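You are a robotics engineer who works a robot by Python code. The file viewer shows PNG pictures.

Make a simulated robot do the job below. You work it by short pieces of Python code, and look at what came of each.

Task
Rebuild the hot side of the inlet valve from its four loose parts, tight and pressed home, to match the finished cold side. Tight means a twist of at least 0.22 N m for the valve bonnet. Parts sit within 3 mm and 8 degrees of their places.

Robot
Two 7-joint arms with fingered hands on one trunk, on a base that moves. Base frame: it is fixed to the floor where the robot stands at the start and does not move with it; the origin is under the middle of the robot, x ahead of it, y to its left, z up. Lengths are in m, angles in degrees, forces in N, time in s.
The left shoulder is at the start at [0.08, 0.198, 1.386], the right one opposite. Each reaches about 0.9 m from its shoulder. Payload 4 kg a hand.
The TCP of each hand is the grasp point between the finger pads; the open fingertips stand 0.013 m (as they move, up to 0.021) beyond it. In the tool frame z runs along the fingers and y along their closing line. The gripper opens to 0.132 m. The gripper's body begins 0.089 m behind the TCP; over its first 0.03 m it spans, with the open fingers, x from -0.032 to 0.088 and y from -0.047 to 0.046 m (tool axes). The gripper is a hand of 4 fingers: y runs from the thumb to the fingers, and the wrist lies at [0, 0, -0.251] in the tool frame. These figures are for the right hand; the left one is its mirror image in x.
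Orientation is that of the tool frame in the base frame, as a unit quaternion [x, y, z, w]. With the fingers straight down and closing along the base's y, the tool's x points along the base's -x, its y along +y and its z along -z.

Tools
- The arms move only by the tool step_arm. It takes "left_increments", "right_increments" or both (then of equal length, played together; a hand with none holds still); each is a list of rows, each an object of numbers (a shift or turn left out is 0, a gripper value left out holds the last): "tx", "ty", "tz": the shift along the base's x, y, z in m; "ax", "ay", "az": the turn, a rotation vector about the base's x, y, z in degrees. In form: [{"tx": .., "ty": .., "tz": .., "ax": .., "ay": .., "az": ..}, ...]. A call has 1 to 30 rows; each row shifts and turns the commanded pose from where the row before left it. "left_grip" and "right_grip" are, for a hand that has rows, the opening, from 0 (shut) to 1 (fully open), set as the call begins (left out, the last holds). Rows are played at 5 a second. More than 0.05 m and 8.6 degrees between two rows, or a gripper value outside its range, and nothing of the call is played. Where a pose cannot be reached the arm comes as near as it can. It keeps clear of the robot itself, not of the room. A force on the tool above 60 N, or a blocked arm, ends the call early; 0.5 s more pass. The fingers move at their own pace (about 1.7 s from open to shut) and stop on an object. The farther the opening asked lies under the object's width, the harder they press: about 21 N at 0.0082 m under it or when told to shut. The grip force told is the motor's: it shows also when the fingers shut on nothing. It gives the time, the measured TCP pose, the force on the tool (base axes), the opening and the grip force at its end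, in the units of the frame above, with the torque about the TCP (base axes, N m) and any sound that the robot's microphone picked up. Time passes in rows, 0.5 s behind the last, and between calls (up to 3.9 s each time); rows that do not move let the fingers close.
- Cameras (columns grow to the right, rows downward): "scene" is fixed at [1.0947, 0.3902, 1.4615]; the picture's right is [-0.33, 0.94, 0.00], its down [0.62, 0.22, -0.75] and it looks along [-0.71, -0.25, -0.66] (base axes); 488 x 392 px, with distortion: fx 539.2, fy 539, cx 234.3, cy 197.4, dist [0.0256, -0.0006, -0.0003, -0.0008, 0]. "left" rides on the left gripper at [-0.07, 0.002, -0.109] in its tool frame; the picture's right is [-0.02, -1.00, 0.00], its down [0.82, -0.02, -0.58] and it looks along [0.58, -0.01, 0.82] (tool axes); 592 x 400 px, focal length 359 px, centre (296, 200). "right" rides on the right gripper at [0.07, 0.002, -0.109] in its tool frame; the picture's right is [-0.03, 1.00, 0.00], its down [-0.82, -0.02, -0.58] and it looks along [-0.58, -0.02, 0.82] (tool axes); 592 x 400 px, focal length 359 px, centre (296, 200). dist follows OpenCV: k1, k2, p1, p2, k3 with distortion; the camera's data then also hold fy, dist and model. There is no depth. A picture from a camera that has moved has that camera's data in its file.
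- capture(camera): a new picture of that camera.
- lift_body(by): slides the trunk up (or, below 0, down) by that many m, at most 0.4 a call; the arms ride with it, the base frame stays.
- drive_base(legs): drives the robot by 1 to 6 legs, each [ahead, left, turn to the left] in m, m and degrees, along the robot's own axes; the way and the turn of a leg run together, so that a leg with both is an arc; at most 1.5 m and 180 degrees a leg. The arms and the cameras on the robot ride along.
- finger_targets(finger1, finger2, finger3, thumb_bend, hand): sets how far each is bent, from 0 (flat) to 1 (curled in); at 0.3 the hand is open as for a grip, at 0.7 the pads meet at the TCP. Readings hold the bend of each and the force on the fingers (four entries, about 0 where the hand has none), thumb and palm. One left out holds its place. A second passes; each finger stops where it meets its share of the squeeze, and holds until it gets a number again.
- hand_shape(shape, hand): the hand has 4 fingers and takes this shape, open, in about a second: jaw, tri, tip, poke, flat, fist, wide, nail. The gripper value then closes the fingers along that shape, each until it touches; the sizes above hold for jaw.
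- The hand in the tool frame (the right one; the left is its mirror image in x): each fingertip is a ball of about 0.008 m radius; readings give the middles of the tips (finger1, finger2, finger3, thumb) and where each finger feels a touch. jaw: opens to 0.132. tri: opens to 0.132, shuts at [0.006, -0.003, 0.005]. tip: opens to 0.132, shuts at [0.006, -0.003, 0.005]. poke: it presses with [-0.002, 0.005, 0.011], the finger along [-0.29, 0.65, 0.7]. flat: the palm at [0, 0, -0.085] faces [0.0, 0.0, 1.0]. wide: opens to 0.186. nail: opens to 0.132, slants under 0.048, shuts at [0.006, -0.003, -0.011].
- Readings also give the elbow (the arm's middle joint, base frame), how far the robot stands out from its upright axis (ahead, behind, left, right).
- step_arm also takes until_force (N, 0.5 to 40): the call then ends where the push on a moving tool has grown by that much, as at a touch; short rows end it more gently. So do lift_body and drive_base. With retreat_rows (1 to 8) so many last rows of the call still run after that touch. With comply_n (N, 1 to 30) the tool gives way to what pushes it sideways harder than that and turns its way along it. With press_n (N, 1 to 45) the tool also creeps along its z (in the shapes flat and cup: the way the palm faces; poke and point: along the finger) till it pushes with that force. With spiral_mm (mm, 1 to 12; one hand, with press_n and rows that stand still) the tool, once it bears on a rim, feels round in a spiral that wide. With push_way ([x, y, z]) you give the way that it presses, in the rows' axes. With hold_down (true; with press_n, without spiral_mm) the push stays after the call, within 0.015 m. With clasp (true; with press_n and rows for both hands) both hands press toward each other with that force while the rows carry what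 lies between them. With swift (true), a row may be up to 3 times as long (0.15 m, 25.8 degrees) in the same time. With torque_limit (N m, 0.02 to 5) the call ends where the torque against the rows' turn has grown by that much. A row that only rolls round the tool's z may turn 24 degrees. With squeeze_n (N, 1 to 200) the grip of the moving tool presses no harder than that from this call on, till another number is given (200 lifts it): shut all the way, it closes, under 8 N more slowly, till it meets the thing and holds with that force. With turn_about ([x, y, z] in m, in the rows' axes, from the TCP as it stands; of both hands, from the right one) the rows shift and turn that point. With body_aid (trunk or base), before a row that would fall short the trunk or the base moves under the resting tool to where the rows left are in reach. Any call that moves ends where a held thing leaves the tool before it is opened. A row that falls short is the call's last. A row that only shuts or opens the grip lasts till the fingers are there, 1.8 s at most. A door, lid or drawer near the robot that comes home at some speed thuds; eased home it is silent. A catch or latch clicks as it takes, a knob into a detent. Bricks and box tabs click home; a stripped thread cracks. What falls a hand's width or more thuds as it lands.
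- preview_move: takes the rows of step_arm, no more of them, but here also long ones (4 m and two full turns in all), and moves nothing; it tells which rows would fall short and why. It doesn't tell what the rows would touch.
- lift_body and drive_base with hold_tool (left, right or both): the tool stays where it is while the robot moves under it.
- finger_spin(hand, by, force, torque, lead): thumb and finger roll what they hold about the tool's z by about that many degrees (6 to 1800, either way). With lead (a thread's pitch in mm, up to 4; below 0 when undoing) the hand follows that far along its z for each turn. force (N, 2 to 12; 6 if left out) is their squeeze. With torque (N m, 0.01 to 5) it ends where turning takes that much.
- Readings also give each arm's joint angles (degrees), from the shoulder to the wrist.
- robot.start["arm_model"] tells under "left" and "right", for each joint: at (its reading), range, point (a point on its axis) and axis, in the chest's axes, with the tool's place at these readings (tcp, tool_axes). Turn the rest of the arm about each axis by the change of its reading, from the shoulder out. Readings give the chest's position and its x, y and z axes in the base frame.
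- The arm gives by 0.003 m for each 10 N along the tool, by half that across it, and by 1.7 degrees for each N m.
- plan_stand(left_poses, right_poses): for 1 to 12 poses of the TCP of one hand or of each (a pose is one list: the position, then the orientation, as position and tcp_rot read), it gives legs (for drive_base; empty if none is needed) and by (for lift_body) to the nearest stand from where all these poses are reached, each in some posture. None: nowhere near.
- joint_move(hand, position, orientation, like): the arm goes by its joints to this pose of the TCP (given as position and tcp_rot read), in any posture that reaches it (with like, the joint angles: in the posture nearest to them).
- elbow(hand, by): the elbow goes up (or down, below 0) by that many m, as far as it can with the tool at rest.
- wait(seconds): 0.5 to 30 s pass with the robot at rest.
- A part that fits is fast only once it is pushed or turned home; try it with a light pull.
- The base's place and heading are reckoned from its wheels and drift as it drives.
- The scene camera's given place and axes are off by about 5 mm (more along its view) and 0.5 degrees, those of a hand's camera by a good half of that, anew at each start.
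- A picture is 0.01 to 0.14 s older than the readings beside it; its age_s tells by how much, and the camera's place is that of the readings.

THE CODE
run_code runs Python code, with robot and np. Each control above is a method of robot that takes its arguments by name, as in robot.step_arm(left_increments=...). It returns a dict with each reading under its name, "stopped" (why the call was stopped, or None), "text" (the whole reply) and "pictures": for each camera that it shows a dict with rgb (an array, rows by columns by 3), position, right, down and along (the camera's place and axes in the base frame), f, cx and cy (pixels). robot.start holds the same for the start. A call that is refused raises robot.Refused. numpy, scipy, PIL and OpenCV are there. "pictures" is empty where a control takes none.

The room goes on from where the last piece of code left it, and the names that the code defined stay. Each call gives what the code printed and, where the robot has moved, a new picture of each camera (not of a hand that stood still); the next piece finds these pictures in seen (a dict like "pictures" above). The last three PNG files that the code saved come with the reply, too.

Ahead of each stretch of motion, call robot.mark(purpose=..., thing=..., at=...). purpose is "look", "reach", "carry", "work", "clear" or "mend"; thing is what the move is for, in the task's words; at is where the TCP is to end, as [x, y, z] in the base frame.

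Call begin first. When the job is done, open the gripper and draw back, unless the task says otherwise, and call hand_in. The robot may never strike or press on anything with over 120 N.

Request:
begin()

```text
The code runs in /workdir/runs/start0.
t: 0.0
left_position: [0.4088, 0.3376, 0.9856]
left_tcp_rot: [0.0, 1.0, 0.0, 0.0]
left_ft_force: [-0.5, 0.3, 0.4]
left_ft_torque: [0.04, 0.01, -0.02]
left_gripper_width: 0.1319
left_finger_force: 0.1
left_shape: jaw
left_bend: [0.3, 0.3, 0.3, 0.3]
left_finger forces: [0.0, 0.1, 0.0, 0.1, 0.0, 0.0]
left_fingertips: [[-0.0178, 0.0747, 0.0058], [0.0182, 0.074, 0.0057], [0.0179, -0.0742, 0.0055], [-0.0184, -0.0738, 0.0051]]
left_joint angles: [23.0, -31.8, 79.4, 64.6, 59.0, -146.6, 126.1]
left_elbow: [0.1358, 0.2192, 1.1562]
right_position: [0.3169, -0.022, 1.0419]
right_tcp_rot: [-0.001, 1.0, 0.0, -0.001]
right_ft_force: [0.9, -1.0, -1.0]
right_ft_torque: [0.0, -0.03, -0.03]
right_gripper_width: 0.1318
right_finger_force: 0.1
right_shape: jaw
right_bend: [0.3, 0.3, 0.3, 0.3]
right_finger forces: [0.0, 0.0, 0.0, 0.0, 0.1, 0.0]
right_fingertips: [[0.0172, 0.0744, 0.0059], [-0.0185, 0.0738, 0.0051], [-0.0178, -0.0742, 0.0042], [0.0182, -0.0735, 0.0044]]
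right_joint angles: [-36.5, -51.8, 94.1, 75.8, 105.8, 163.9, 52.3]
right_elbow: [0.0861, -0.1923, 1.1823]
trunk travel left (down, up): [-0.796, 0.044]
robot x, y, heading: [0.0013, -0.0017, 0.1]
stands out: [0.504, 0.275, 0.421, 0.358]
chest position: [0.0015, 0.0018, 1.3863]
chest axes: [[1.0, 0.0, -0.0011], [0.0, 1.0, -0.0005], [0.0011, 0.0005, 1.0]]
at 0 s; pictures: scene, right, left
```

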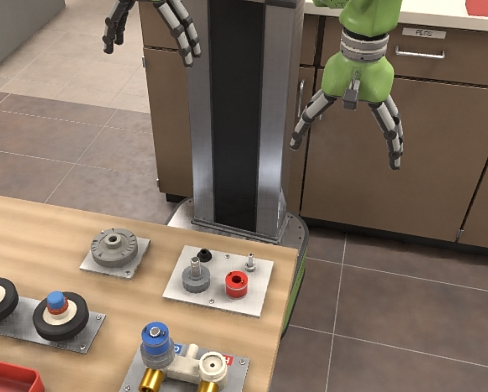

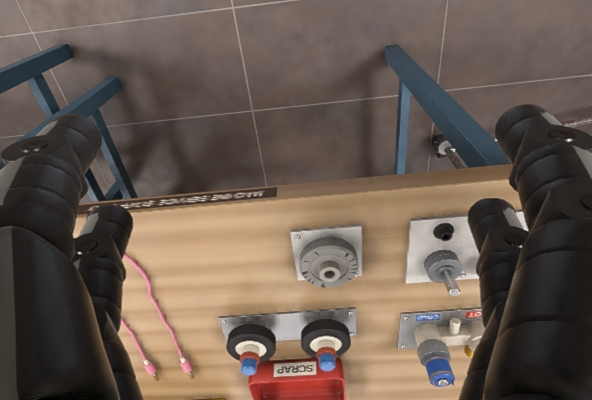

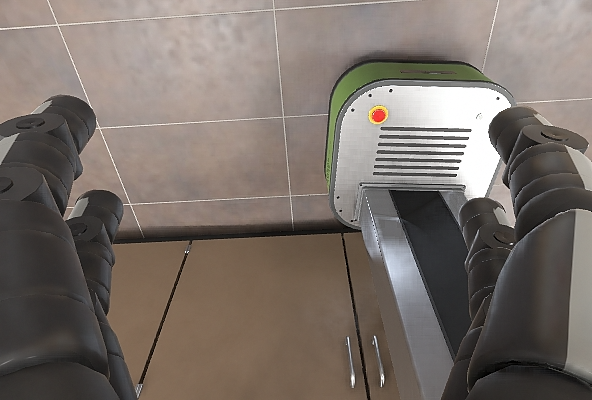

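```python
from PIL import Image
import cv2, json
S=robot.start
print(S.keys())
for k,p in S['pictures'].items():
    print(k,{a:b for a,b in p.items() if a!='rgb'})
def crop(p,box,s,name):
    im=Image.fromarray(p['rgb']).crop(box)
    im=im.resize((im.width*s,im.height*s),Image.BICUBIC); im.save(name)
crop(S['pictures']['scene'],(110,230,290,392),6,'a.png')
crop(S['pictures']['right'],(380,200,540,400),5,'b.png')
print(S['arm_model'])
```

```text
dict_keys(['stopped', 'text', 't', 'left_position', 'left_tcp_rot', 'left_ft_force', 'left_ft_torque', 'left_gripper_width', 'left_finger_force', 'left_shape', 'left_bend', 'left_finger forces', 'left_fingertips', 'left_joint angles', 'left_elbow', 'right_position', 'right_tcp_rot', 'right_ft_force', 'right_ft_torque', 'right_gripper_width', 'right_finger_force', 'right_shape', 'right_bend', 'right_finger forces', 'right_fingertips', 'right_joint angles', 'right_elbow', 'trunk travel left (down, up)', 'robot x, y, heading', 'stands out', 'chest position', 'chest axes', 'pictures', 'arm_model'])
scene {'position': array([1.0947, 0.3902, 1.4615]), 'right': array([-0.3316,  0.9434,  0.    ]), 'down': array([ 0.6205,  0.2181, -0.7533]), 'along': array([-0.7107, -0.2498, -0.6577]), 'f': 539.2, 'cx': 234.3, 'cy': 197.4, 'fy': 539.0, 'dist': array([ 0.0256, -0.0006, -0.0003, -0.0008,  0.    ]), 'model': 'radial', 'age_s': 0.082}
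right {'position': array([ 0.2484, -0.0206,  1.1517]), 'right': array([2.610e-02, 9.997e-01, 3.000e-04]), 'down': array([ 0.8159, -0.0216,  0.5778]), 'along': array([ 0.5776, -0.0148, -0.8161]), 'f': 359.2, 'cx': 296.0, 'cy': 200.0, 'age_s': 0.071}
left {'position': array([0.4791, 0.3384, 1.0955]), 'right': array([ 2.380e-02, -9.997e-01, -5.000e-04]), 'down': array([-0.8166, -0.0198,  0.5768]), 'along': array([-0.5767, -0.0133, -0.8169]), 'f': 359.2, 'cx': 296.0, 'cy': 200.0, 'age_s': 0.071}
{'left': {'at': [22.97, -31.85, 79.39, 64.62, 59.03, -146.64, 126.05], 'range': [[-107.0, 107.0], [-66.0, 124.0], [-26.0, 95.0], [2.0, 147.0], [-164.0, 164.0], [-164.0, 164.0], [-172.0, 172.0]], 'point': [[0.0784, 0.1968, 0.1004], [0.0785, 0.1968, 0.0003], [-0.0029, 0.1623, -0.1424], [0.1336, 0.2202, -0.2291], [0.2294, 0.2608, -0.2255], [0.4062, 0.3358, -0.147], [0.4063, 0.3359, -0.217]], 'axis': [[-0.0011, -0.0005, 1.0], [0.3903, -0.9207, 0.0], [0.3903, -0.9207, 0.0], [0.3903, -0.9207, 0.0], [-0.8523, -0.3613, -0.3783], [-0.511, -0.7006, 0.498], [-0.0019, -0.0017, 1.0]], 'slides': [False, False, False, False, False, False, False], 'tcp': [0.4067, 0.3362, -0.3983], 'tool_axes': [[-1.0, 0.0006, -0.0019], [0.0006, 1.0, 0.0017], [0.0019, 0.0017, -1.0]]}, 'right': {'at': [-36.47, -51.8, 94.09, 75.75, 105.82, 163.86, 52.29], 'range': [[-107.0, 107.0], [-66.0, 124.0], [-26.0, 95.0], [2.0, 147.0], [-164.0, 164.0], [-164.0, 164.0], [-172.0, 172.0]], 'point': [[0.0784, -0.1983, 0.1002], [0.0785, -0.1982, 0.0001], [-0.0275, -0.2766, -0.1039], [0.0849, -0.1936, -0.2037], [0.1678, -0.1323, -0.1895], [0.3149, -0.0235, -0.0917], [0.315, -0.0234, -0.1617]], 'axis': [[0.0011, 0.0005, -1.0], [0.5944, -0.8041, 0.0002], [0.5944, -0.8041, 0.0002], [0.5944, -0.8041, 0.0002], [0.7092, 0.5244, 0.4711], [0.5302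, 0.6853, -0.4993], [0.0011, 0.0005, -1.0]], 'slides': [False, False, False, False, False, False, False], 'tcp': [0.3152, -0.0234, -0.3431], 'tool_axes': [[-1.0, 0.0, -0.0011], [0.0, 1.0, 0.0004], [0.0011, 0.0005, -1.0]]}}
at 0 s; pictures: a.png, b.png
```

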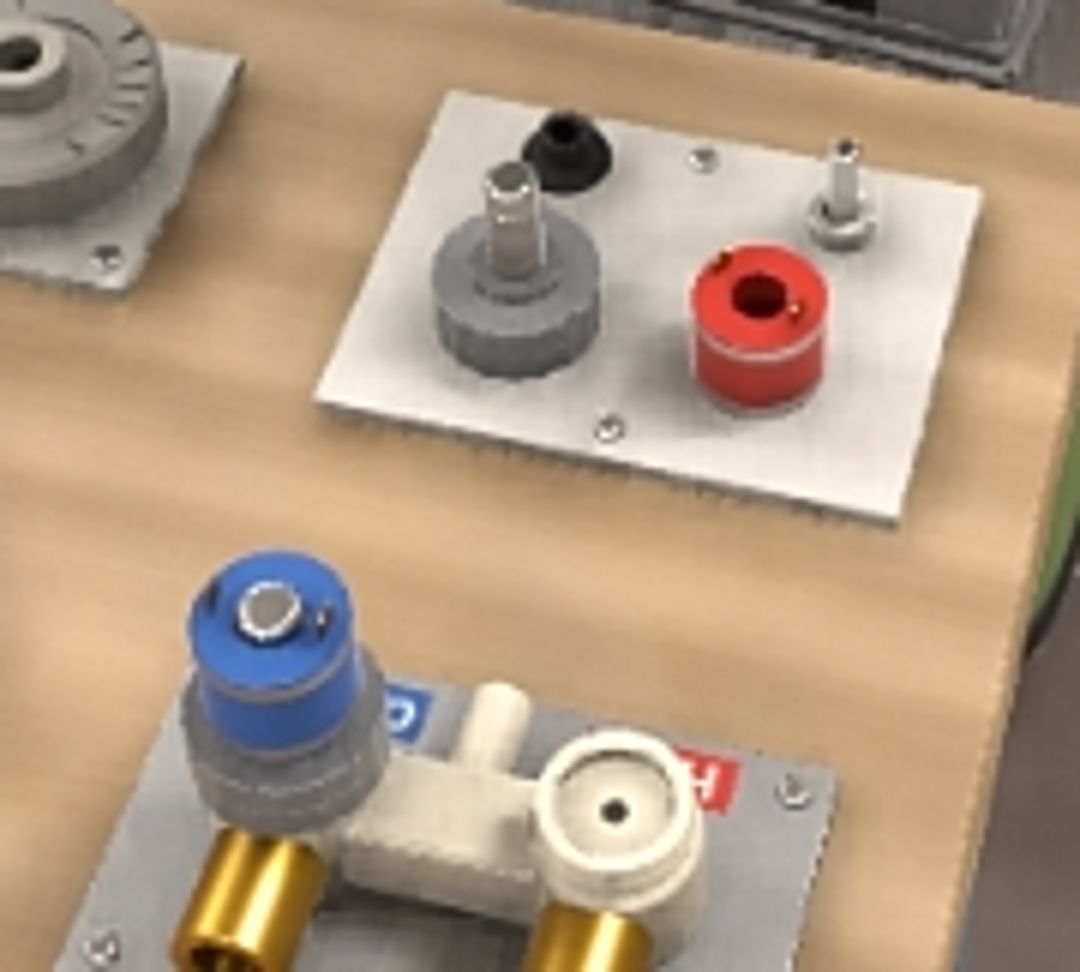

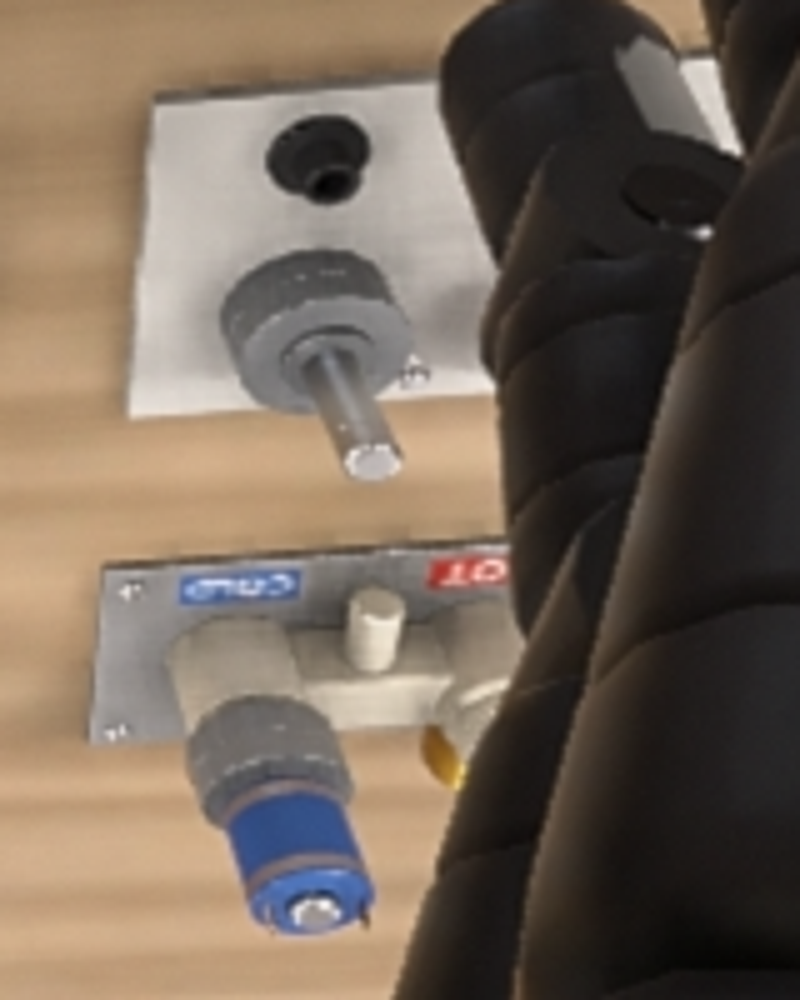

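```python
from scipy.spatial.transform import Rotation as Rot
def ray(p,u,v):
    if 'dist' in p and p.get('dist') is not None:
        K=np.array([[p['f'],0,p['cx']],[0,p.get('fy',p['f']),p['cy']],[0,0,1]])
        x,y=cv2.undistortPoints(np.array([[[u,v]]],float),K,np.array(p['dist'],float))[0,0]
    else:
        x,y=(u-p['cx'])/p['f'],(v-p['cy'])/p['f']
    d=x*np.array(p['right'])+y*np.array(p['down'])+np.array(p['along'])
    return np.array(p['position']),d/np.linalg.norm(d)
def proj(p,X):
    X=np.atleast_2d(X)-np.array(p['position'])
    c=np.stack([X@np.array(p['right']),X@np.array(p['down']),X@np.array(p['along'])],1)
    if 'dist' in p and p.get('dist') is not None:
        K=np.array([[p['f'],0,p['cx']],[0,p.get('fy',p['f']),p['cy']],[0,0,1]])
        return cv2.projectPoints(c.reshape(-1,1,3),np.zeros(3),np.zeros(3),K,np.array(p['dist'],float))[0].reshape(-1,2)
    return np.stack([p['cx']+p['f']*c[:,0]/c[:,2],p['cy']+p['f']*c[:,1]/c[:,2]],1)
def tri(*obs):
    A=np.zeros((3,3));b=np.zeros(3);rs=[]
    for p,u,v in obs:
        o,d=ray(p,u,v);M=np.eye(3)-np.outer(d,d);A+=M;b+=M@o;rs.append((o,M))
    X=np.linalg.solve(A,b)
    return X,[round(float(np.linalg.norm(M@(X-o))),4) for o,M in rs]
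def onz(p,u,v,z):
    o,d=ray(p,u,v);return o+d*(z-o[2])/d[2]
np.set_printoptions(precision=4,suppress=True)
sc=S['pictures']['scene'];r0=S['pictures']['right']
A_=lambda x,y:(sc,110+x/6-0.5,230+y/6-0.5)
B_=lambda x,y:(r0,380+x/5-0.5,200+y/5-0.5)
for n,a,b in [('tray c1',(449,91),(154,100)),('tray c2',(315,400),(128,417)),('dia top',(565,128),(330,183)),('bonnet top',(512,180),(373,461)),('cold top',(270,608),(316,912)),('tray screw',(608,428),(413,372)),('plate screw',(100,945),(118,733))]:
    print(n,*tri(A_(*a),B_(*b)))
ims=[robot.capture(camera='scene') for i in range(8)]
print(ims[0].keys())
```

```text
tray c1 [0.5272 0.1074 0.8075] [0.0051, 0.0051]
tray c2 [0.6396 0.1184 0.8086] [0.0043, 0.0043]
dia top [0.5419 0.1485 0.8222] [0.0049, 0.0049]
bonnet top [0.5967 0.1575 0.8613] [0.0046, 0.0046]
cold top [0.7496 0.167  0.8909] [0.0036, 0.0036]
tray screw [0.6226 0.1923 0.8092] [0.0052, 0.0052]
plate screw [0.7913 0.138  0.8094] [0.0038, 0.0038]
dict_keys(['stopped', 'text', 'taken', 'pictures'])
at 0 s; pictures: none, as the robot has not moved
```

```python
def avg(cam,n=8):
    L=[robot.capture(camera=cam)['pictures'][cam] for i in range(n)]
    p=dict(L[-1]); p['rgb']=np.clip(np.mean([l['rgb'].astype(float) for l in L],0)+.5,0,255).astype(np.uint8)
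    return p
sc=avg('scene',12); r0=avg('right',8)
def crop(p,box,s,name,gamma=1.0):
    a=p['rgb']
    if gamma!=1: a=(255*(a/255.)**gamma).astype(np.uint8)
    im=Image.fromarray(a).crop(box)
    im=im.resize((im.width*s,im.height*s),Image.LANCZOS); im.save(name)
crop(sc,(175,240,265,305),12,'a.png',0.7)
crop(sc,(130,315,250,392),9,'b.png')
crop(r0,(0,150,592,400),2,'c.png')
for n,uv,z in [('hot',(110+615/6,230+797/6),0.85),('plunger',(110+843/6,230+222/6),0.812),('coil',(110+760/6,230+297/6),0.835),('dia',(110+567/6,230+158/6),0.81),('bonnet',(110+516/6,230+275/6),0.825)]:
    print(n,onz(sc,*uv,z))
q=[0,1,0,0]
poses=[[0.54,0.15,0.82]+q,[0.55,0.22,0.82]+q,[0.6,0.22,0.82]+q,[0.75,0.245,0.85]+q,[0.75,0.245,0.97]+q,[0.54,0.15,0.95]+q]
print(robot.plan_stand(left_poses=poses)['text'])
print(robot.plan_stand(right_poses=poses)['text'])
```

```text
hot [0.7455 0.2381 0.85  ]
plunger [0.5436 0.2239 0.812 ]
coil [0.5937 0.2179 0.835 ]
dia [0.5449 0.1454 0.81  ]
bonnet [0.5995 0.1537 0.825 ]
legs: [[0.225, 0.0, 0.0]]
by: 0.0
legs: [[0.15, 0.15, 0.0], [0.0, 0.0, 30.0]]
by: -0.1
at 0 s; pictures: scene, a.png, b.png, c.png
```

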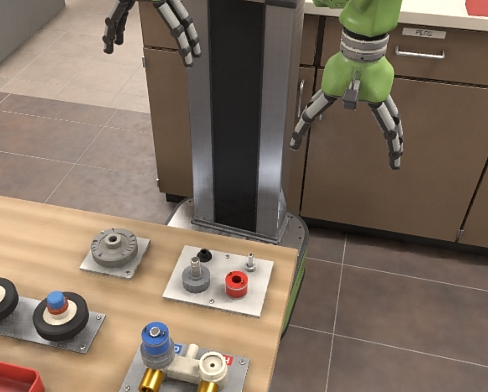

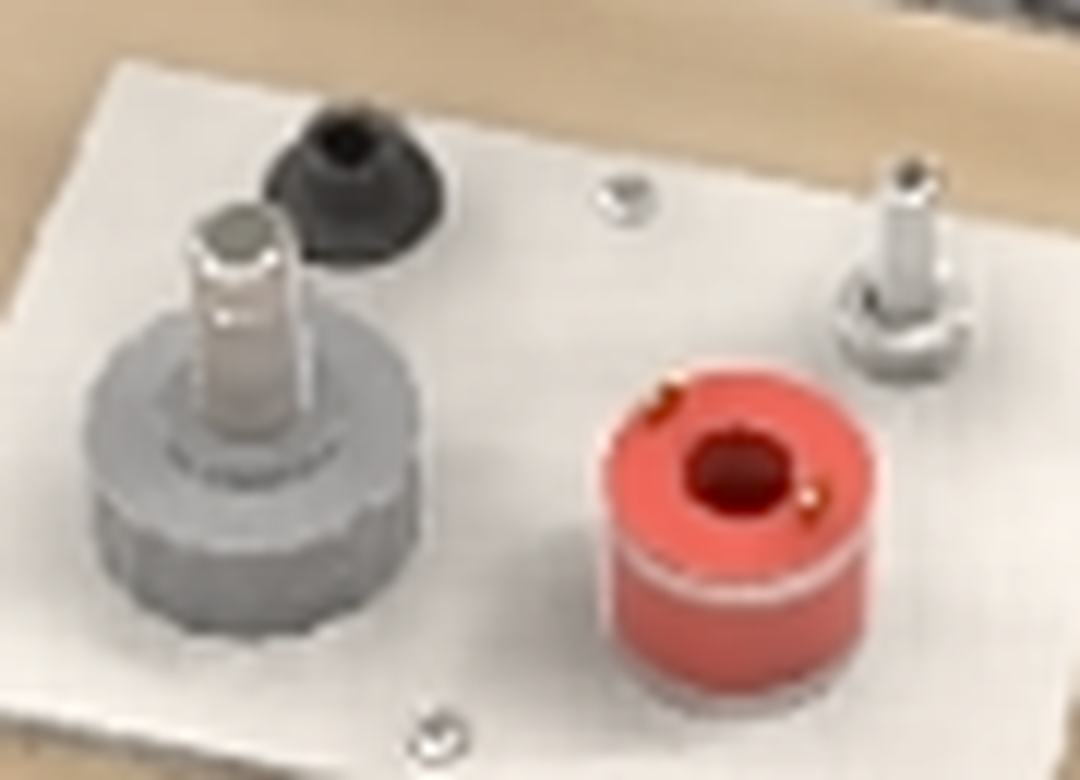

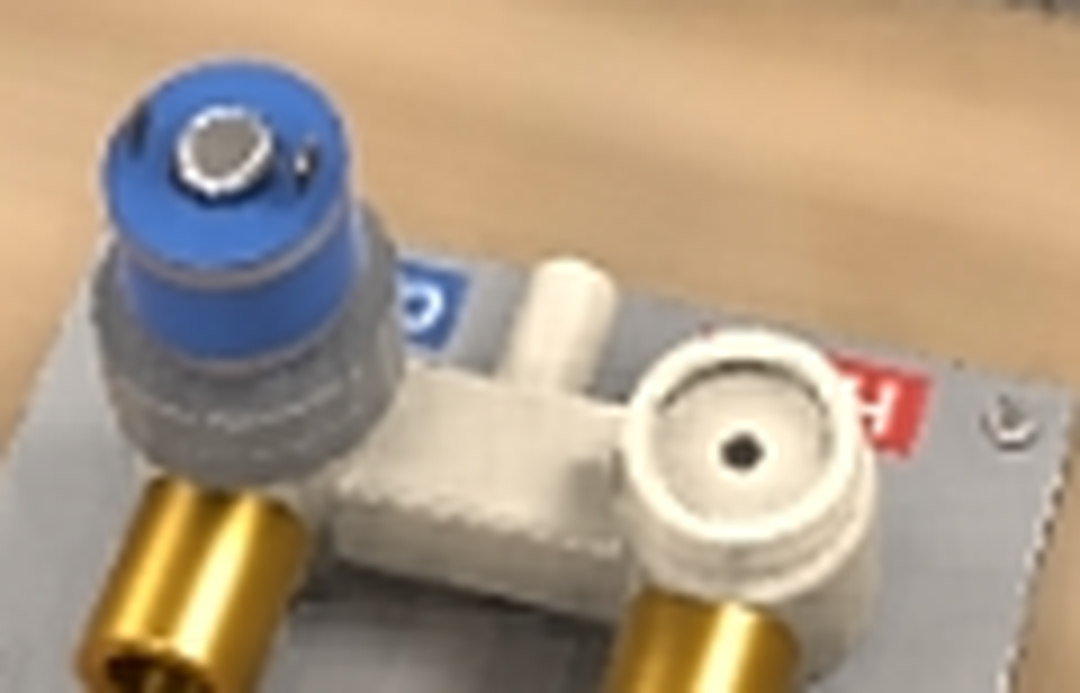

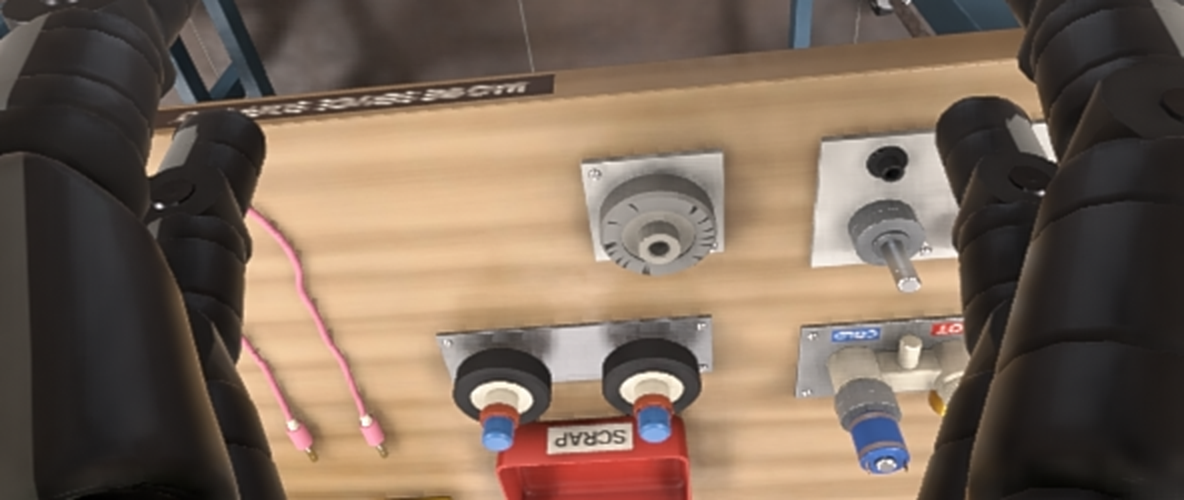

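```python
l0=avg('left',4)
for uv in [(390,48),(403,85),(400,170),(440,148),(490,165),(70,48),(115,80)]:
    print(uv,onz(r0,*uv,0.0),onz(r0,*uv,0.04))
for uv in [(420,62),(330,100),(345,72),(510,92)]:
    print('base',uv,onz(l0,*uv,0.2),onz(l0,*uv,0.3))
for uv in [(297,248),(0,197),(268,390)]:
    print('table',onz(sc,*uv,0.8))
crop(r0,(340,20,540,220),5,'a.png',0.7)
crop(sc,(230,180,380,392),4,'b.png',0.7)
for dx in (0.15,0.2,0.225):
  for q in ([0,1,0,0],[1,0,0,0],[.7071,.7071,0,0],[-.7071,.7071,0,0]):
    poses=[[x-dx,y,z]+q for x,y,z in [(0.54,0.15,0.81),(0.55,0.22,0.82),(0.6,0.22,0.82),(0.75,0.245,0.84),(0.75,0.245,0.95),(0.54,0.15,0.95)]]
    print(dx,q,robot.plan_stand(left_poses=poses)['text'].replace('\n',' '))
```

```text
(390, 48) [0.5081 0.2574 0.    ] [0.4991 0.2477 0.04  ]
(403, 85) [0.6214 0.313  0.    ] [0.6084 0.3014 0.04  ]
(400, 170) [0.9374 0.3478 0.    ] [0.9134 0.335  0.04  ]
(440, 148) [0.85   0.4775 0.    ] [0.8291 0.4602 0.04  ]
(490, 165) [0.9247 0.6756 0.    ] [0.9012 0.6514 0.04  ]
(70, 48) [ 0.4828 -0.7096  0.    ] [ 0.4747 -0.6857  0.04  ]
(115, 80) [ 0.5815 -0.6041  0.    ] [ 0.5699 -0.5838  0.04  ]
base (420, 62) [0.2595 0.036  0.2   ] [0.284  0.0697 0.3   ]
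base (330, 100) [0.1611 0.2446 0.2   ] [0.1966 0.2551 0.3   ]
base (345, 72) [0.2317 0.2135 0.2   ] [0.2593 0.2274 0.3   ]
base (510, 92) [ 0.1925 -0.2066  0.2   ] [ 0.2245 -0.1458  0.3   ]
table [0.4671 0.2815 0.8   ]
table [ 0.5231 -0.2716  0.8   ]
table [0.7302 0.3093 0.8   ]
0.15 [0, 1, 0, 0] legs: [[0.075, 0.0, 0.0]] by: 0.0
0.15 [1, 0, 0, 0] legs: [[0.075, 0.0, 0.0]] by: 0.0
0.15 [0.7071, 0.7071, 0, 0] legs: [[0.075, 0.0, 0.0]] by: 0.0
0.15 [-0.7071, 0.7071, 0, 0] legs: [[0.075, 0.0, 0.0]] by: 0.0
0.2 [0, 1, 0, 0] legs: [[0.075, 0.0, 0.0]] by: 0.0
0.2 [1, 0, 0, 0] legs: [[0.075, 0.0, 0.0]] by: 0.0
0.2 [0.7071, 0.7071, 0, 0] legs: [[0.075, 0.0, 0.0]] by: 0.0
0.2 [-0.7071, 0.7071, 0, 0] legs: [[0.075, 0.0, 0.0]] by: 0.0
0.225 [0, 1, 0, 0] legs: [] by: 0.0
0.225 [1, 0, 0, 0] legs: [] by: 0.0
0.225 [0.7071, 0.7071, 0, 0] legs: [] by: 0.0
0.225 [-0.7071, 0.7071, 0, 0] legs: [] by: 0.0
at 0 s; pictures: scene, a.png, b.png
```

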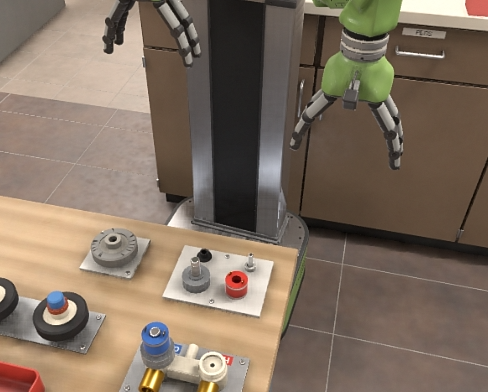

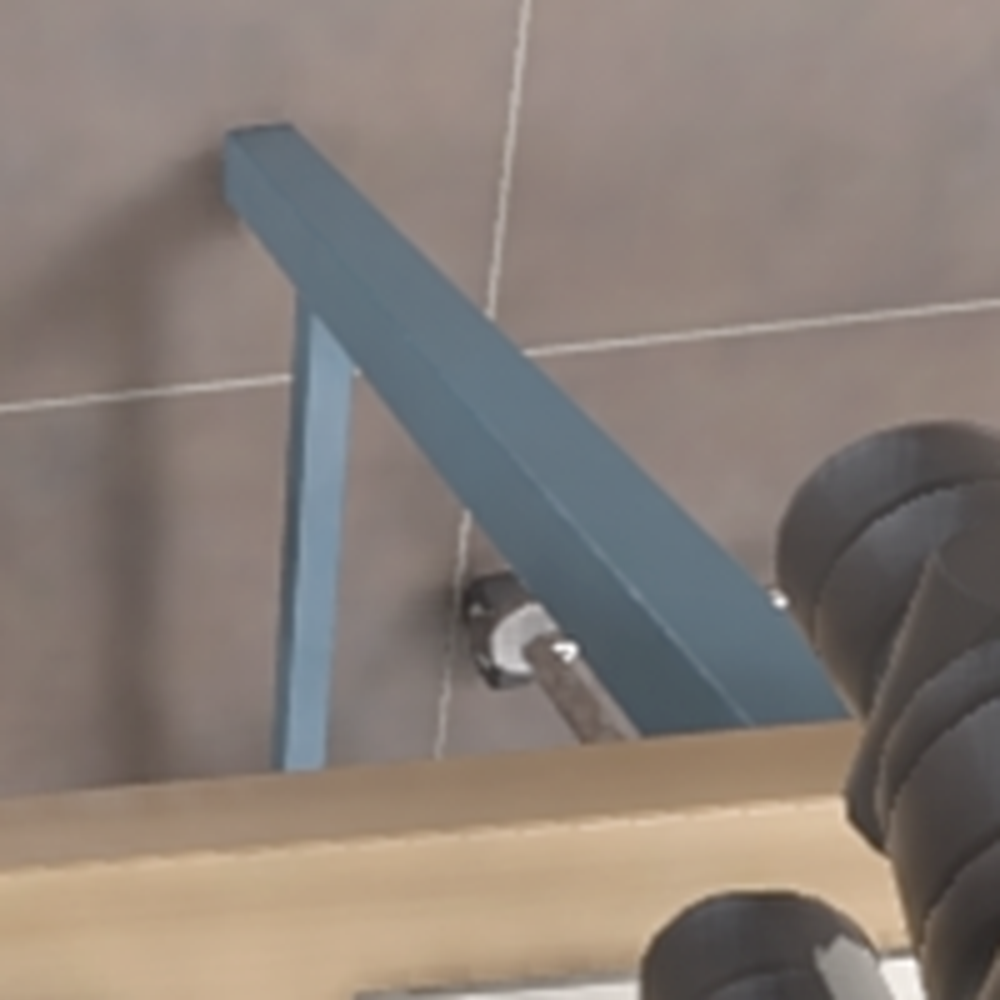

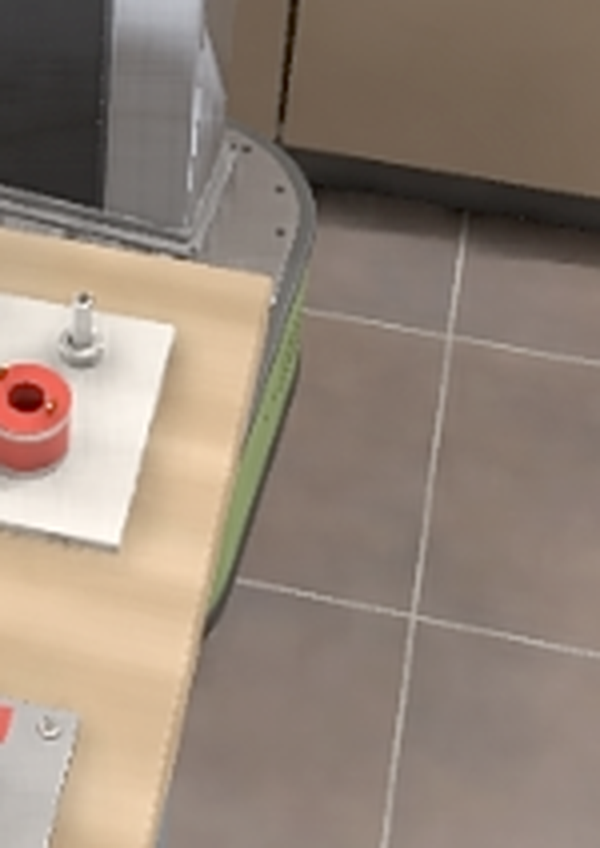

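```python
p0=np.array(S['left_position'])
for dx,dz in ((0.2,0.0),(0.19,-0.08)):
  for yaw in (0,45,90,-45,-90):
    pts=[(0.545,0.15,0.92),(0.545,0.15,0.81),(0.545,0.15,0.90),(0.75,0.24,0.92),(0.75,0.24,0.84),(0.75,0.24,0.96)]
    rows=[];prev=p0
    for i,(x,y,z) in enumerate(pts):
        t=np.array([x-dx,y,z-dz]);d=t-prev;prev=t
        rows.append(dict(tx=d[0],ty=d[1],tz=d[2],az=yaw if i==0 else 0))
    r=robot.preview_move(left_increments=rows)
    print(dx,dz,yaw,r['text'])
print(r.keys())
```

```text
0.2 0.0 0 every row is in reach
left fingertips at the last pose, as now bent (base frame): [[0.567, 0.313, 0.957], [0.531, 0.313, 0.957], [0.531, 0.165, 0.957], [0.567, 0.165, 0.957]]
0.2 0.0 45 left hand would fall short: row 1, 2, 3, 4 (row 1: joint 2, 3, 7 at its end (1 is at the shoulder); short by 0.028 m and 6.0 degrees; another posture of the arm reaches the last pose; with body_aid the robot looks for a place from which the rows are in reach)
left fingertips at the last pose, as now bent (base frame): [[0.509, 0.304, 0.957], [0.484, 0.279, 0.957], [0.589, 0.174, 0.957], [0.614, 0.199, 0.957]]
0.2 0.0 90 left hand would fall short: row 1, 2, 3, 4, 5, 6 (row 1: the arm would meet the robot's body; short by 0.125 m and 54.0 degrees; another posture of the arm reaches the last pose; with body_aid the robot looks for a place from which the rows are in reach)
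left fingertips at the last pose, as now bent (base frame): [[0.475, 0.257, 0.957], [0.475, 0.221, 0.957], [0.623, 0.221, 0.957], [0.623, 0.257, 0.957]]
0.2 0.0 -45 every row is in reach
left fingertips at the last pose, as now bent (base frame): [[0.614, 0.279, 0.957], [0.589, 0.304, 0.957], [0.484, 0.2, 0.957], [0.509, 0.174, 0.957]]
0.2 0.0 -90 every row is in reach
left fingertips at the last pose, as now bent (base frame): [[0.623, 0.221, 0.957], [0.623, 0.257, 0.957], [0.475, 0.257, 0.957], [0.475, 0.221, 0.957]]
0.19 -0.08 0 left hand would fall short: row 1 (row 1: the arm would meet the robot's body; short by 0.11 m and 0.0 degrees; another posture of the arm reaches the last pose; with body_aid the robot looks for a place from which the rows are in reach)
left fingertips at the last pose, as now bent (base frame): [[0.577, 0.313, 1.037], [0.541, 0.313, 1.037], [0.541, 0.165, 1.037], [0.577, 0.165, 1.037]]
0.19 -0.08 45 left hand would fall short: row 1, 2, 3, 4 (row 1: the arm would meet the robot's body; short by 0.12 m and 27.0 degrees; another posture of the arm reaches the last pose; with body_aid the robot looks for a place from which the rows are in reach)
left fingertips at the last pose, as now bent (base frame): [[0.519, 0.304, 1.037], [0.494, 0.279, 1.037], [0.599, 0.174, 1.037], [0.624, 0.199, 1.037]]
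0.19 -0.08 90 left hand would fall short: row 1, 2, 3, 4, 5, 6 (row 1: the arm would meet the robot's body; short by 0.13 m and 60.0 degrees; another posture of the arm reaches the last pose; with body_aid the robot looks for a place from which the rows are in reach)
left fingertips at the last pose, as now bent (base frame): [[0.485, 0.257, 1.037], [0.485, 0.221, 1.037], [0.633, 0.221, 1.037], [0.633, 0.257, 1.037]]
0.19 -0.08 -45 every row is in reach
left fingertips at the last pose, as now bent (base frame): [[0.624, 0.279, 1.037], [0.599, 0.304, 1.037], [0.494, 0.2, 1.037], [0.519, 0.174, 1.037]]
0.19 -0.08 -90 every row is in reach
left fingertips at the last pose, as now bent (base frame): [[0.633, 0.221, 1.037], [0.633, 0.257, 1.037], [0.485, 0.257, 1.037], [0.485, 0.221, 1.037]]
dict_keys(['stopped', 'text', 'every row is in reach', 'left fingertips at the last pose, as now bent (base frame)', 'pictures'])
at 0 s; pictures: scene
```

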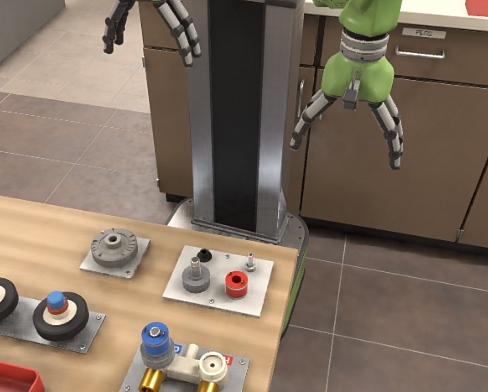

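```python
robot.mark(purpose="reach",thing="diaphragm",at=[0.545,0.148,0.83])
r=robot.drive_base(legs=[[0.2,0,0]])
print(r['text'])
r=robot.hand_shape(shape='tip',hand='left')
print(r['text'])
```

```text
t: 2.4
left_position: [0.6103, 0.3381, 0.9864]
left_tcp_rot: [0.0, 1.0, 0.0, -0.001]
left_ft_force: [0.0, 0.3, -1.0]
left_ft_torque: [-0.02, -0.03, 0.02]
left_gripper_width: 0.1319
left_finger_force: 0.0
left_shape: jaw
left_bend: [0.3, 0.3, 0.3, 0.3]
left_finger forces: [0.1, 0.0, 0.0, 0.0, 0.1, 0.1]
left_fingertips: [[-0.0178, 0.0747, 0.0058], [0.0182, 0.074, 0.0057], [0.0179, -0.0742, 0.0055], [-0.0184, -0.0738, 0.0051]]
left_joint angles: [23.0, -31.8, 79.5, 64.5, 59.1, -146.8, 126.1]
left_elbow: [0.3375, 0.2191, 1.1562]
right_position: [0.5198, -0.021, 1.0426]
right_tcp_rot: [-0.001, 1.0, -0.001, -0.002]
right_ft_force: [0.5, 0.6, 1.5]
right_ft_torque: [-0.01, 0.01, 0.04]
right_gripper_width: 0.1318
right_finger_force: 0.0
right_shape: jaw
right_bend: [0.3, 0.3, 0.3, 0.3]
right_finger forces: [0.1, 0.0, 0.0, 0.0, 0.0, 0.0]
right_fingertips: [[0.0172, 0.0744, 0.0059], [-0.0185, 0.0738, 0.0051], [-0.0178, -0.0742, 0.0042], [0.0182, -0.0735, 0.0044]]
right_joint angles: [-36.5, -51.8, 94.2, 75.6, 105.8, 163.9, 52.3]
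right_elbow: [0.2892, -0.1926, 1.1821]
trunk travel left (down, up): [-0.796, 0.044]
robot x, y, heading: [0.2015, 0.0023, 0.1]
stands out: [0.505, 0.275, 0.421, 0.358]
chest position: [0.2044, 0.0022, 1.3865]
chest axes: [[1.0, 0.001, -0.0022], [-0.001, 1.0, -0.0006], [0.0022, 0.0006, 1.0]]
t: 3.3
left_position: [0.6092, 0.3386, 0.9872]
left_tcp_rot: [0.0, 1.0, 0.0, -0.001]
left_ft_force: [0.5, -0.2, 0.2]
left_ft_torque: [-0.01, 0.02, 0.0]
left_gripper_width: 0.1319
left_finger_force: 0.1
left_shape: tip
left_bend: [0.3, 0.3, 0.3, 0.3]
left_finger forces: [0.0, 0.0, 0.0, 0.0, 0.1, 0.0]
left_fingertips: [[-0.0178, 0.0747, 0.0058], [0.0182, 0.074, 0.0057], [0.0179, -0.0742, 0.0055], [-0.0184, -0.0738, 0.0051]]
left_joint angles: [23.0, -31.8, 79.5, 64.4, 59.1, -146.8, 126.1]
left_elbow: [0.3375, 0.2191, 1.1562]
right_position: [0.518, -0.0211, 1.0414]
right_tcp_rot: [-0.001, 1.0, -0.001, -0.001]
right_ft_force: [0.3, -0.6, 0.1]
right_ft_torque: [0.02, 0.0, 0.02]
right_gripper_width: 0.1318
right_finger_force: 0.1
right_shape: jaw
right_bend: [0.3, 0.3, 0.3, 0.3]
right_finger forces: [0.1, 0.0, 0.0, 0.1, 0.0, 0.0]
right_fingertips: [[0.0172, 0.0744, 0.0059], [-0.0185, 0.0738, 0.0051], [-0.0178, -0.0742, 0.0042], [0.0182, -0.0735, 0.0044]]
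right_joint angles: [-36.5, -51.8, 94.2, 75.6, 105.8, 163.9, 52.3]
right_elbow: [0.2892, -0.1926, 1.1821]
trunk travel left (down, up): [-0.796, 0.044]
robot x, y, heading: [0.2013, 0.0023, 0.1]
stands out: [0.504, 0.275, 0.421, 0.358]
chest position: [0.2015, 0.0017, 1.3868]
chest axes: [[1.0, 0.001, -0.0009], [-0.001, 1.0, -0.0005], [0.0009, 0.0005, 1.0]]
at 3 s; pictures: scene, right, left
```

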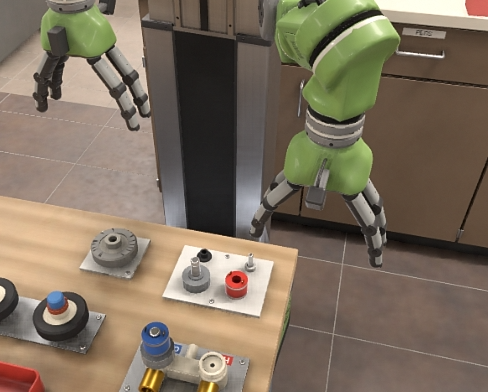

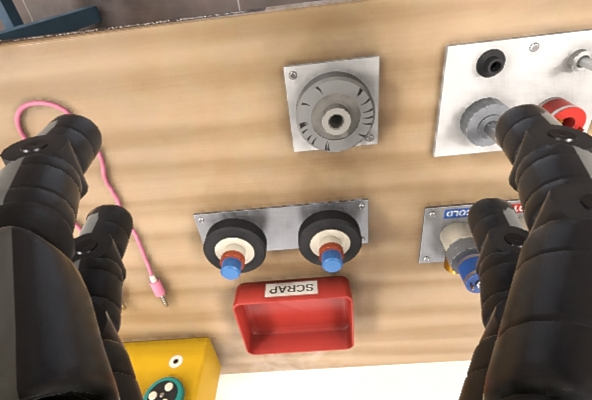

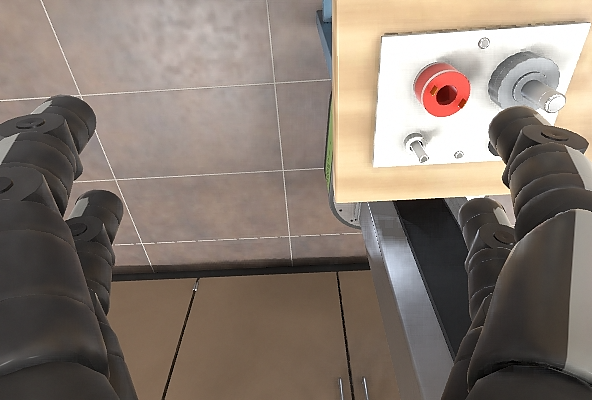

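```python
l1=avg('left',6); r1=avg('right',6)
crop(l1,(365,10,592,180),5,'a.png',1.5)
crop(r1,(425,20,592,170),6,'b.png',1.0)
print({k:v for k,v in l1.items() if k!='rgb'})
```

```text
{'position': array([0.6793, 0.3395, 1.0963]), 'right': array([ 0.0265, -0.9997,  0.0004]), 'down': array([-0.8168, -0.0214,  0.5765]), 'along': array([-0.5763, -0.0156, -0.817 ]), 'f': 359.2, 'cx': 296.0, 'cy': 200.0, 'age_s': 0.098}
at 3 s; pictures: a.png, b.png
```

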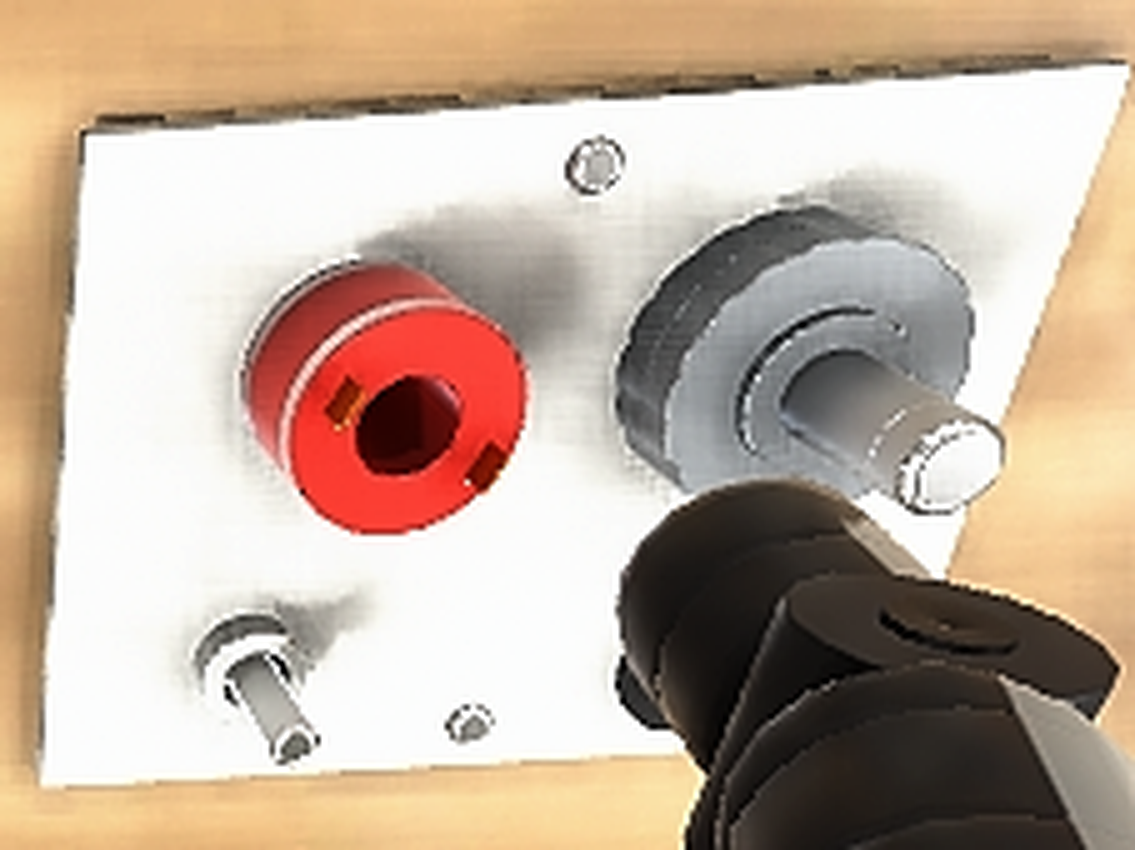

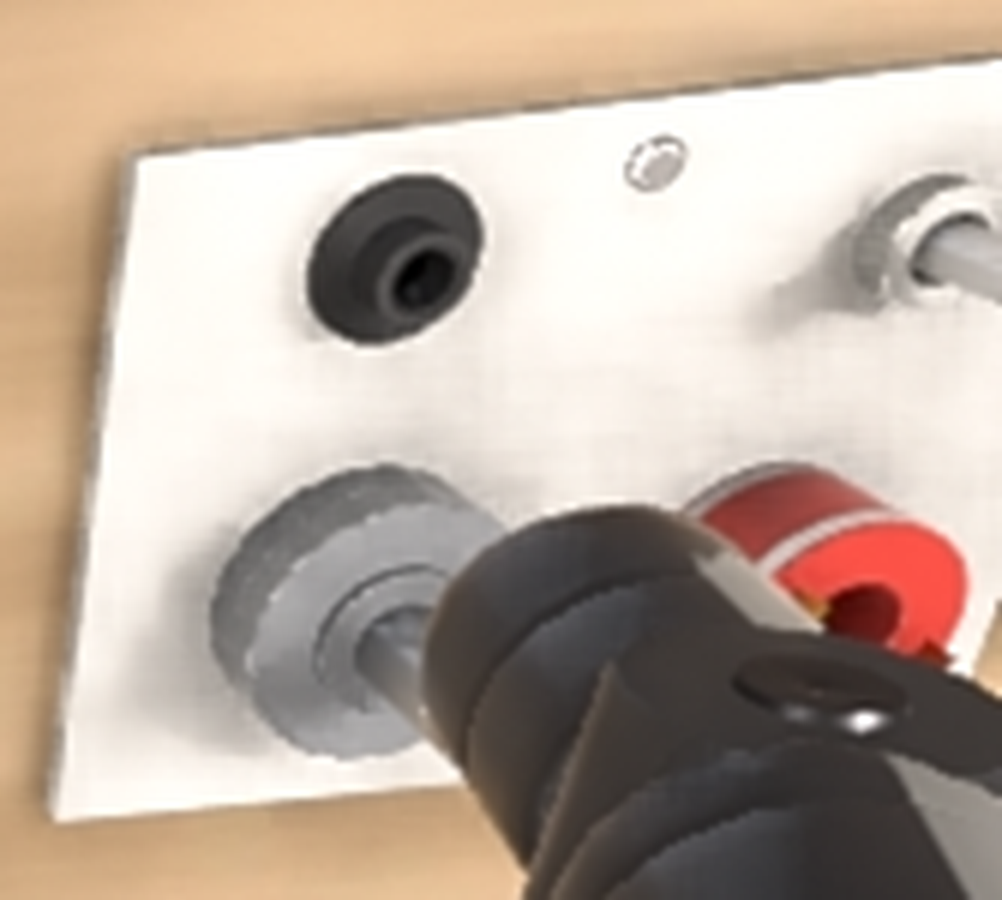

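```python
last=r
def Ryaw(yaw): return Rot.from_euler('z',yaw,degrees=True)*Rot.from_quat([0,1,0,0])
def cur(): return np.array(last['left_position']),Rot.from_quat(last['left_tcp_rot'])
def mkrows(d,rv,n,smooth=True):
    s=np.linspace(0,1,n+1)
    if smooth and n>2: s=0.5*s+0.5*(3*s**2-2*s**3)
    return [dict(zip(('tx','ty','tz','ax','ay','az'),map(float,np.r_[d*k,rv*k]))) for k in np.diff(s)]
def path(wps,v=0.03,w=6.5):
    p,R=cur();rows=[]
    for wp in wps:
        t,Rt=np.array(wp[0],float),(Ryaw(wp[1]) if not isinstance(wp[1],Rot) else wp[1])
        vv=wp[2] if len(wp)>2 else v
        d=t-p;rv=(Rt*R.inv()).as_rotvec(degrees=True)
        n=int(max(1,np.ceil(np.linalg.norm(d)/vv),np.ceil(np.linalg.norm(rv)/w)))
        rows+=mkrows(d,rv,n,len(wps)==1);p,R=t,Rt
    return rows
def show(r):
    R=Rot.from_quat(r['left_tcp_rot']);e=(R*Rot.from_quat([0,1,0,0]).inv()).as_euler('zyx',degrees=True)
    print('t',r['t'],'stopped',r['stopped']);print(' pos',r['left_position'],'yaw/tilt',e,'F',r['left_ft_force'],'T',r['left_ft_torque'])
    print(' w',r['left_gripper_width'],'grip',r['left_finger_force'],'ff',r['left_finger forces'],'bend',r['left_bend']);print(' tips',r['left_fingertips']);print(' q',r['left_joint angles'])
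    known=('t:','left_position','left_tcp','left_ft_force:','left_ft_torque:','left_gripper','left_finger_force','left_shape','left_bend','left_finger forces','left_fingertips','left_joint','left_elbow','right_','trunk','robot x','stands','chest')
    for l in r['text'].split('\n'):
        if not l.startswith(known): print(' >',l)
def step(rows,**k):
    global last
    last=robot.step_arm(left_increments=rows,**k);show(last);return last
Lp=lambda x,y:(l1,365+x/5-0.5,10+y/5-0.5)
Rp=lambda x,y:(r1,425+x/6-0.5,20+y/6-0.5)
print(tri(Lp(470,722),Rp(655,162)),tri(Lp(470,722),Rp(655,162),A_(703,158)))
print(tri(Lp(595,164),A_(608,428),B_(413,372)))
print(tri(Rp(422,275),B_(330,183)))
rows=path([((0.55,0.16,0.93),-60)])
print(robot.preview_move(left_increments=rows)['text'])
step(rows,left_grip=0.25);
```

```text
(array([0.5296, 0.1905, 0.8092]), [0.0019, 0.0019]) (array([0.5303, 0.1862, 0.8105]), [0.0037, 0.0049, 0.0071])
(array([0.6236, 0.1939, 0.8078]), [0.0029, 0.0065, 0.0042])
(array([0.54  , 0.1538, 0.8224]), [0.0009, 0.0009])
every row is in reach
left fingertips at the last pose, as now bent (base frame): [[0.622, 0.181, 0.925], [0.604, 0.212, 0.925], [0.476, 0.138, 0.925], [0.494, 0.107, 0.925]]
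t 5.1 stopped stopped in row 6 (left hand): the arm was blocked (arm near the robot's body); the commanded pose is now the measured one
 pos [0.5897, 0.2806, 0.9687] yaw/tilt [-19.8101  -0.1326   0.0932] F [-0.3, -0.4, 1.0] T [-0.02, -0.02, 0.02]
 w 0.0525 grip 0.0 ff [0.0, 0.1, 0.0, 0.0, 0.0, 0.0] bend [0.57, 0.57, 0.57, 0.51]
 tips [[-0.0184, 0.0298, 0.0059], [0.018, 0.0302, 0.0062], [0.018, -0.0297, 0.0056], [-0.0188, -0.0403, 0.0059]]
 q [14.7, -39.0, 75.4, 76.0, 59.3, -147.1, 114.9]
 > left joints allow a turn about the tool's z of: [300.0, -10.0]
 > stops so far: 1
 > stopped in row 6 (left hand): the arm was blocked (arm near the robot's body); the commanded pose is now the measured one
at 5 s; pictures: scene, left
```

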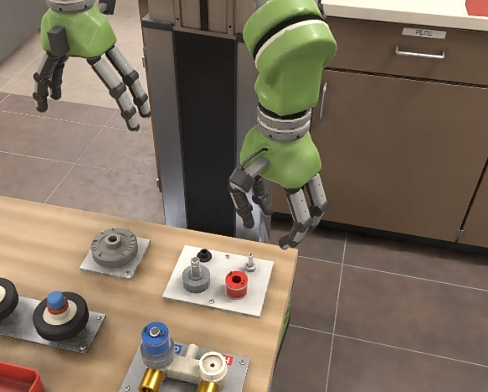

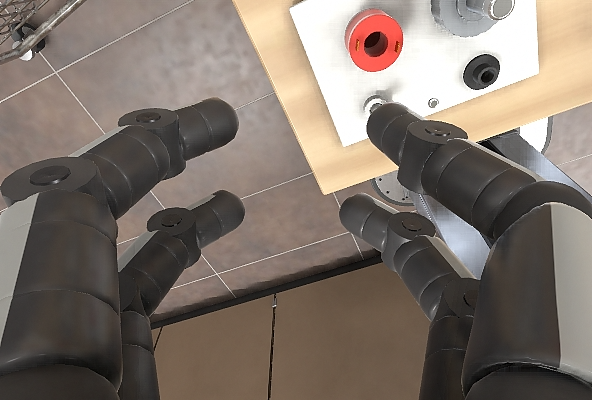

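```python
print(last['text'])
AM=S['arm_model']['left']
def fk(q):
    q0=np.array(AM['at']);R=np.eye(3);t=np.zeros(3);pts=[]
    for i in range(7):
        a=np.array(AM['axis'][i]);p=np.array(AM['point'][i]);pts.append(R@p+t)
        Ri=Rot.from_rotvec(a/np.linalg.norm(a)*np.radians(q[i]-q0[i])).as_matrix()
        t=t+R@(p-Ri@p);R=R@Ri
    return R@np.array(AM['tcp'])+t,R@np.array(AM['tool_axes']).T,np.array(pts)
print(fk(last['left_joint angles']))
for yaw in (-20,-45,-60,-90):
  for tgt in ((0.55,0.16,0.93),(0.55,0.16,0.88)):
    print(yaw,tgt,robot.preview_move(left_increments=path([(tgt,yaw)]))['text'].split('\n')[0])
l2=avg('left',4);crop(l2,(280,0,560,160),4,'a.png',1.2)
```

```text
t: 5.1
left_position: [0.5897, 0.2806, 0.9687]
left_tcp_rot: [0.172, 0.985, 0.001, 0.001]
left_ft_force: [-0.3, -0.4, 1.0]
left_ft_torque: [-0.02, -0.02, 0.02]
left_gripper_width: 0.0525
left_finger_force: 0.0
left_shape: tip
left_bend: [0.57, 0.57, 0.57, 0.51]
left_finger forces: [0.0, 0.1, 0.0, 0.0, 0.0, 0.0]
left_fingertips: [[-0.0184, 0.0298, 0.0059], [0.018, 0.0302, 0.0062], [0.018, -0.0297, 0.0056], [-0.0188, -0.0403, 0.0059]]
left_joint angles: [14.7, -39.0, 75.4, 76.0, 59.3, -147.1, 114.9]
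left_elbow: [0.2992, 0.2032, 1.1393]
right_position: [0.5185, -0.021, 1.0413]
right_tcp_rot: [-0.001, 1.0, -0.001, -0.001]
right_ft_force: [0.7, 0.2, 0.5]
right_ft_torque: [0.01, -0.01, -0.02]
right_gripper_width: 0.1318
right_finger_force: 0.2
right_shape: jaw
right_bend: [0.3, 0.3, 0.3, 0.3]
right_finger forces: [0.0, 0.0, 0.1, 0.0, 0.0, 0.0]
right_fingertips: [[0.0172, 0.0744, 0.0059], [-0.0185, 0.0738, 0.0051], [-0.0178, -0.0742, 0.0042], [0.0182, -0.0735, 0.0044]]
right_joint angles: [-36.5, -52.5, 95.7, 74.9, 105.3, 164.4, 51.8]
right_elbow: [0.2869, -0.1943, 1.1813]
left joints allow a turn about the tool's z of: [300.0, -10.0]
trunk travel left (down, up): [-0.792, 0.048]
robot x, y, heading: [0.2013, 0.0023, 0.1]
stands out: [0.483, 0.275, 0.35, 0.358]
chest position: [0.2026, 0.0021, 1.3817]
chest axes: [[1.0, 0.001, -0.0013], [-0.001, 1.0, -0.0007], [0.0013, 0.0007, 1.0]]
stops so far: 1
stopped in row 6 (left hand): the arm was blocked (arm near the robot's body); the commanded pose is now the measured one
(array([ 0.3876,  0.2787, -0.412 ]), array([[-0.941 ,  0.3385,  0.0023],
       [ 0.3385,  0.941 ,  0.0033],
       [-0.001 ,  0.0039, -1.    ]]), array([[ 0.0784,  0.1968,  0.1004],
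       [ 0.0785,  0.1968,  0.0003],
       [-0.0235,  0.1701, -0.1303],
       [ 0.101 ,  0.2028, -0.244 ],
       [ 0.2016,  0.2292, -0.24  ],
       [ 0.387 ,  0.2779, -0.1607],
       [ 0.3871,  0.2781, -0.2307]]))
-20 (0.55, 0.16, 0.93) every row is in reach
-20 (0.55, 0.16, 0.88) every row is in reach
-45 (0.55, 0.16, 0.93) every row is in reach
-45 (0.55, 0.16, 0.88) every row is in reach
-60 (0.55, 0.16, 0.93) every row is in reach
-60 (0.55, 0.16, 0.88) every row is in reach
-90 (0.55, 0.16, 0.93) every row is in reach
-90 (0.55, 0.16, 0.88) every row is in reach
at 5 s; pictures: scene, a.png
```

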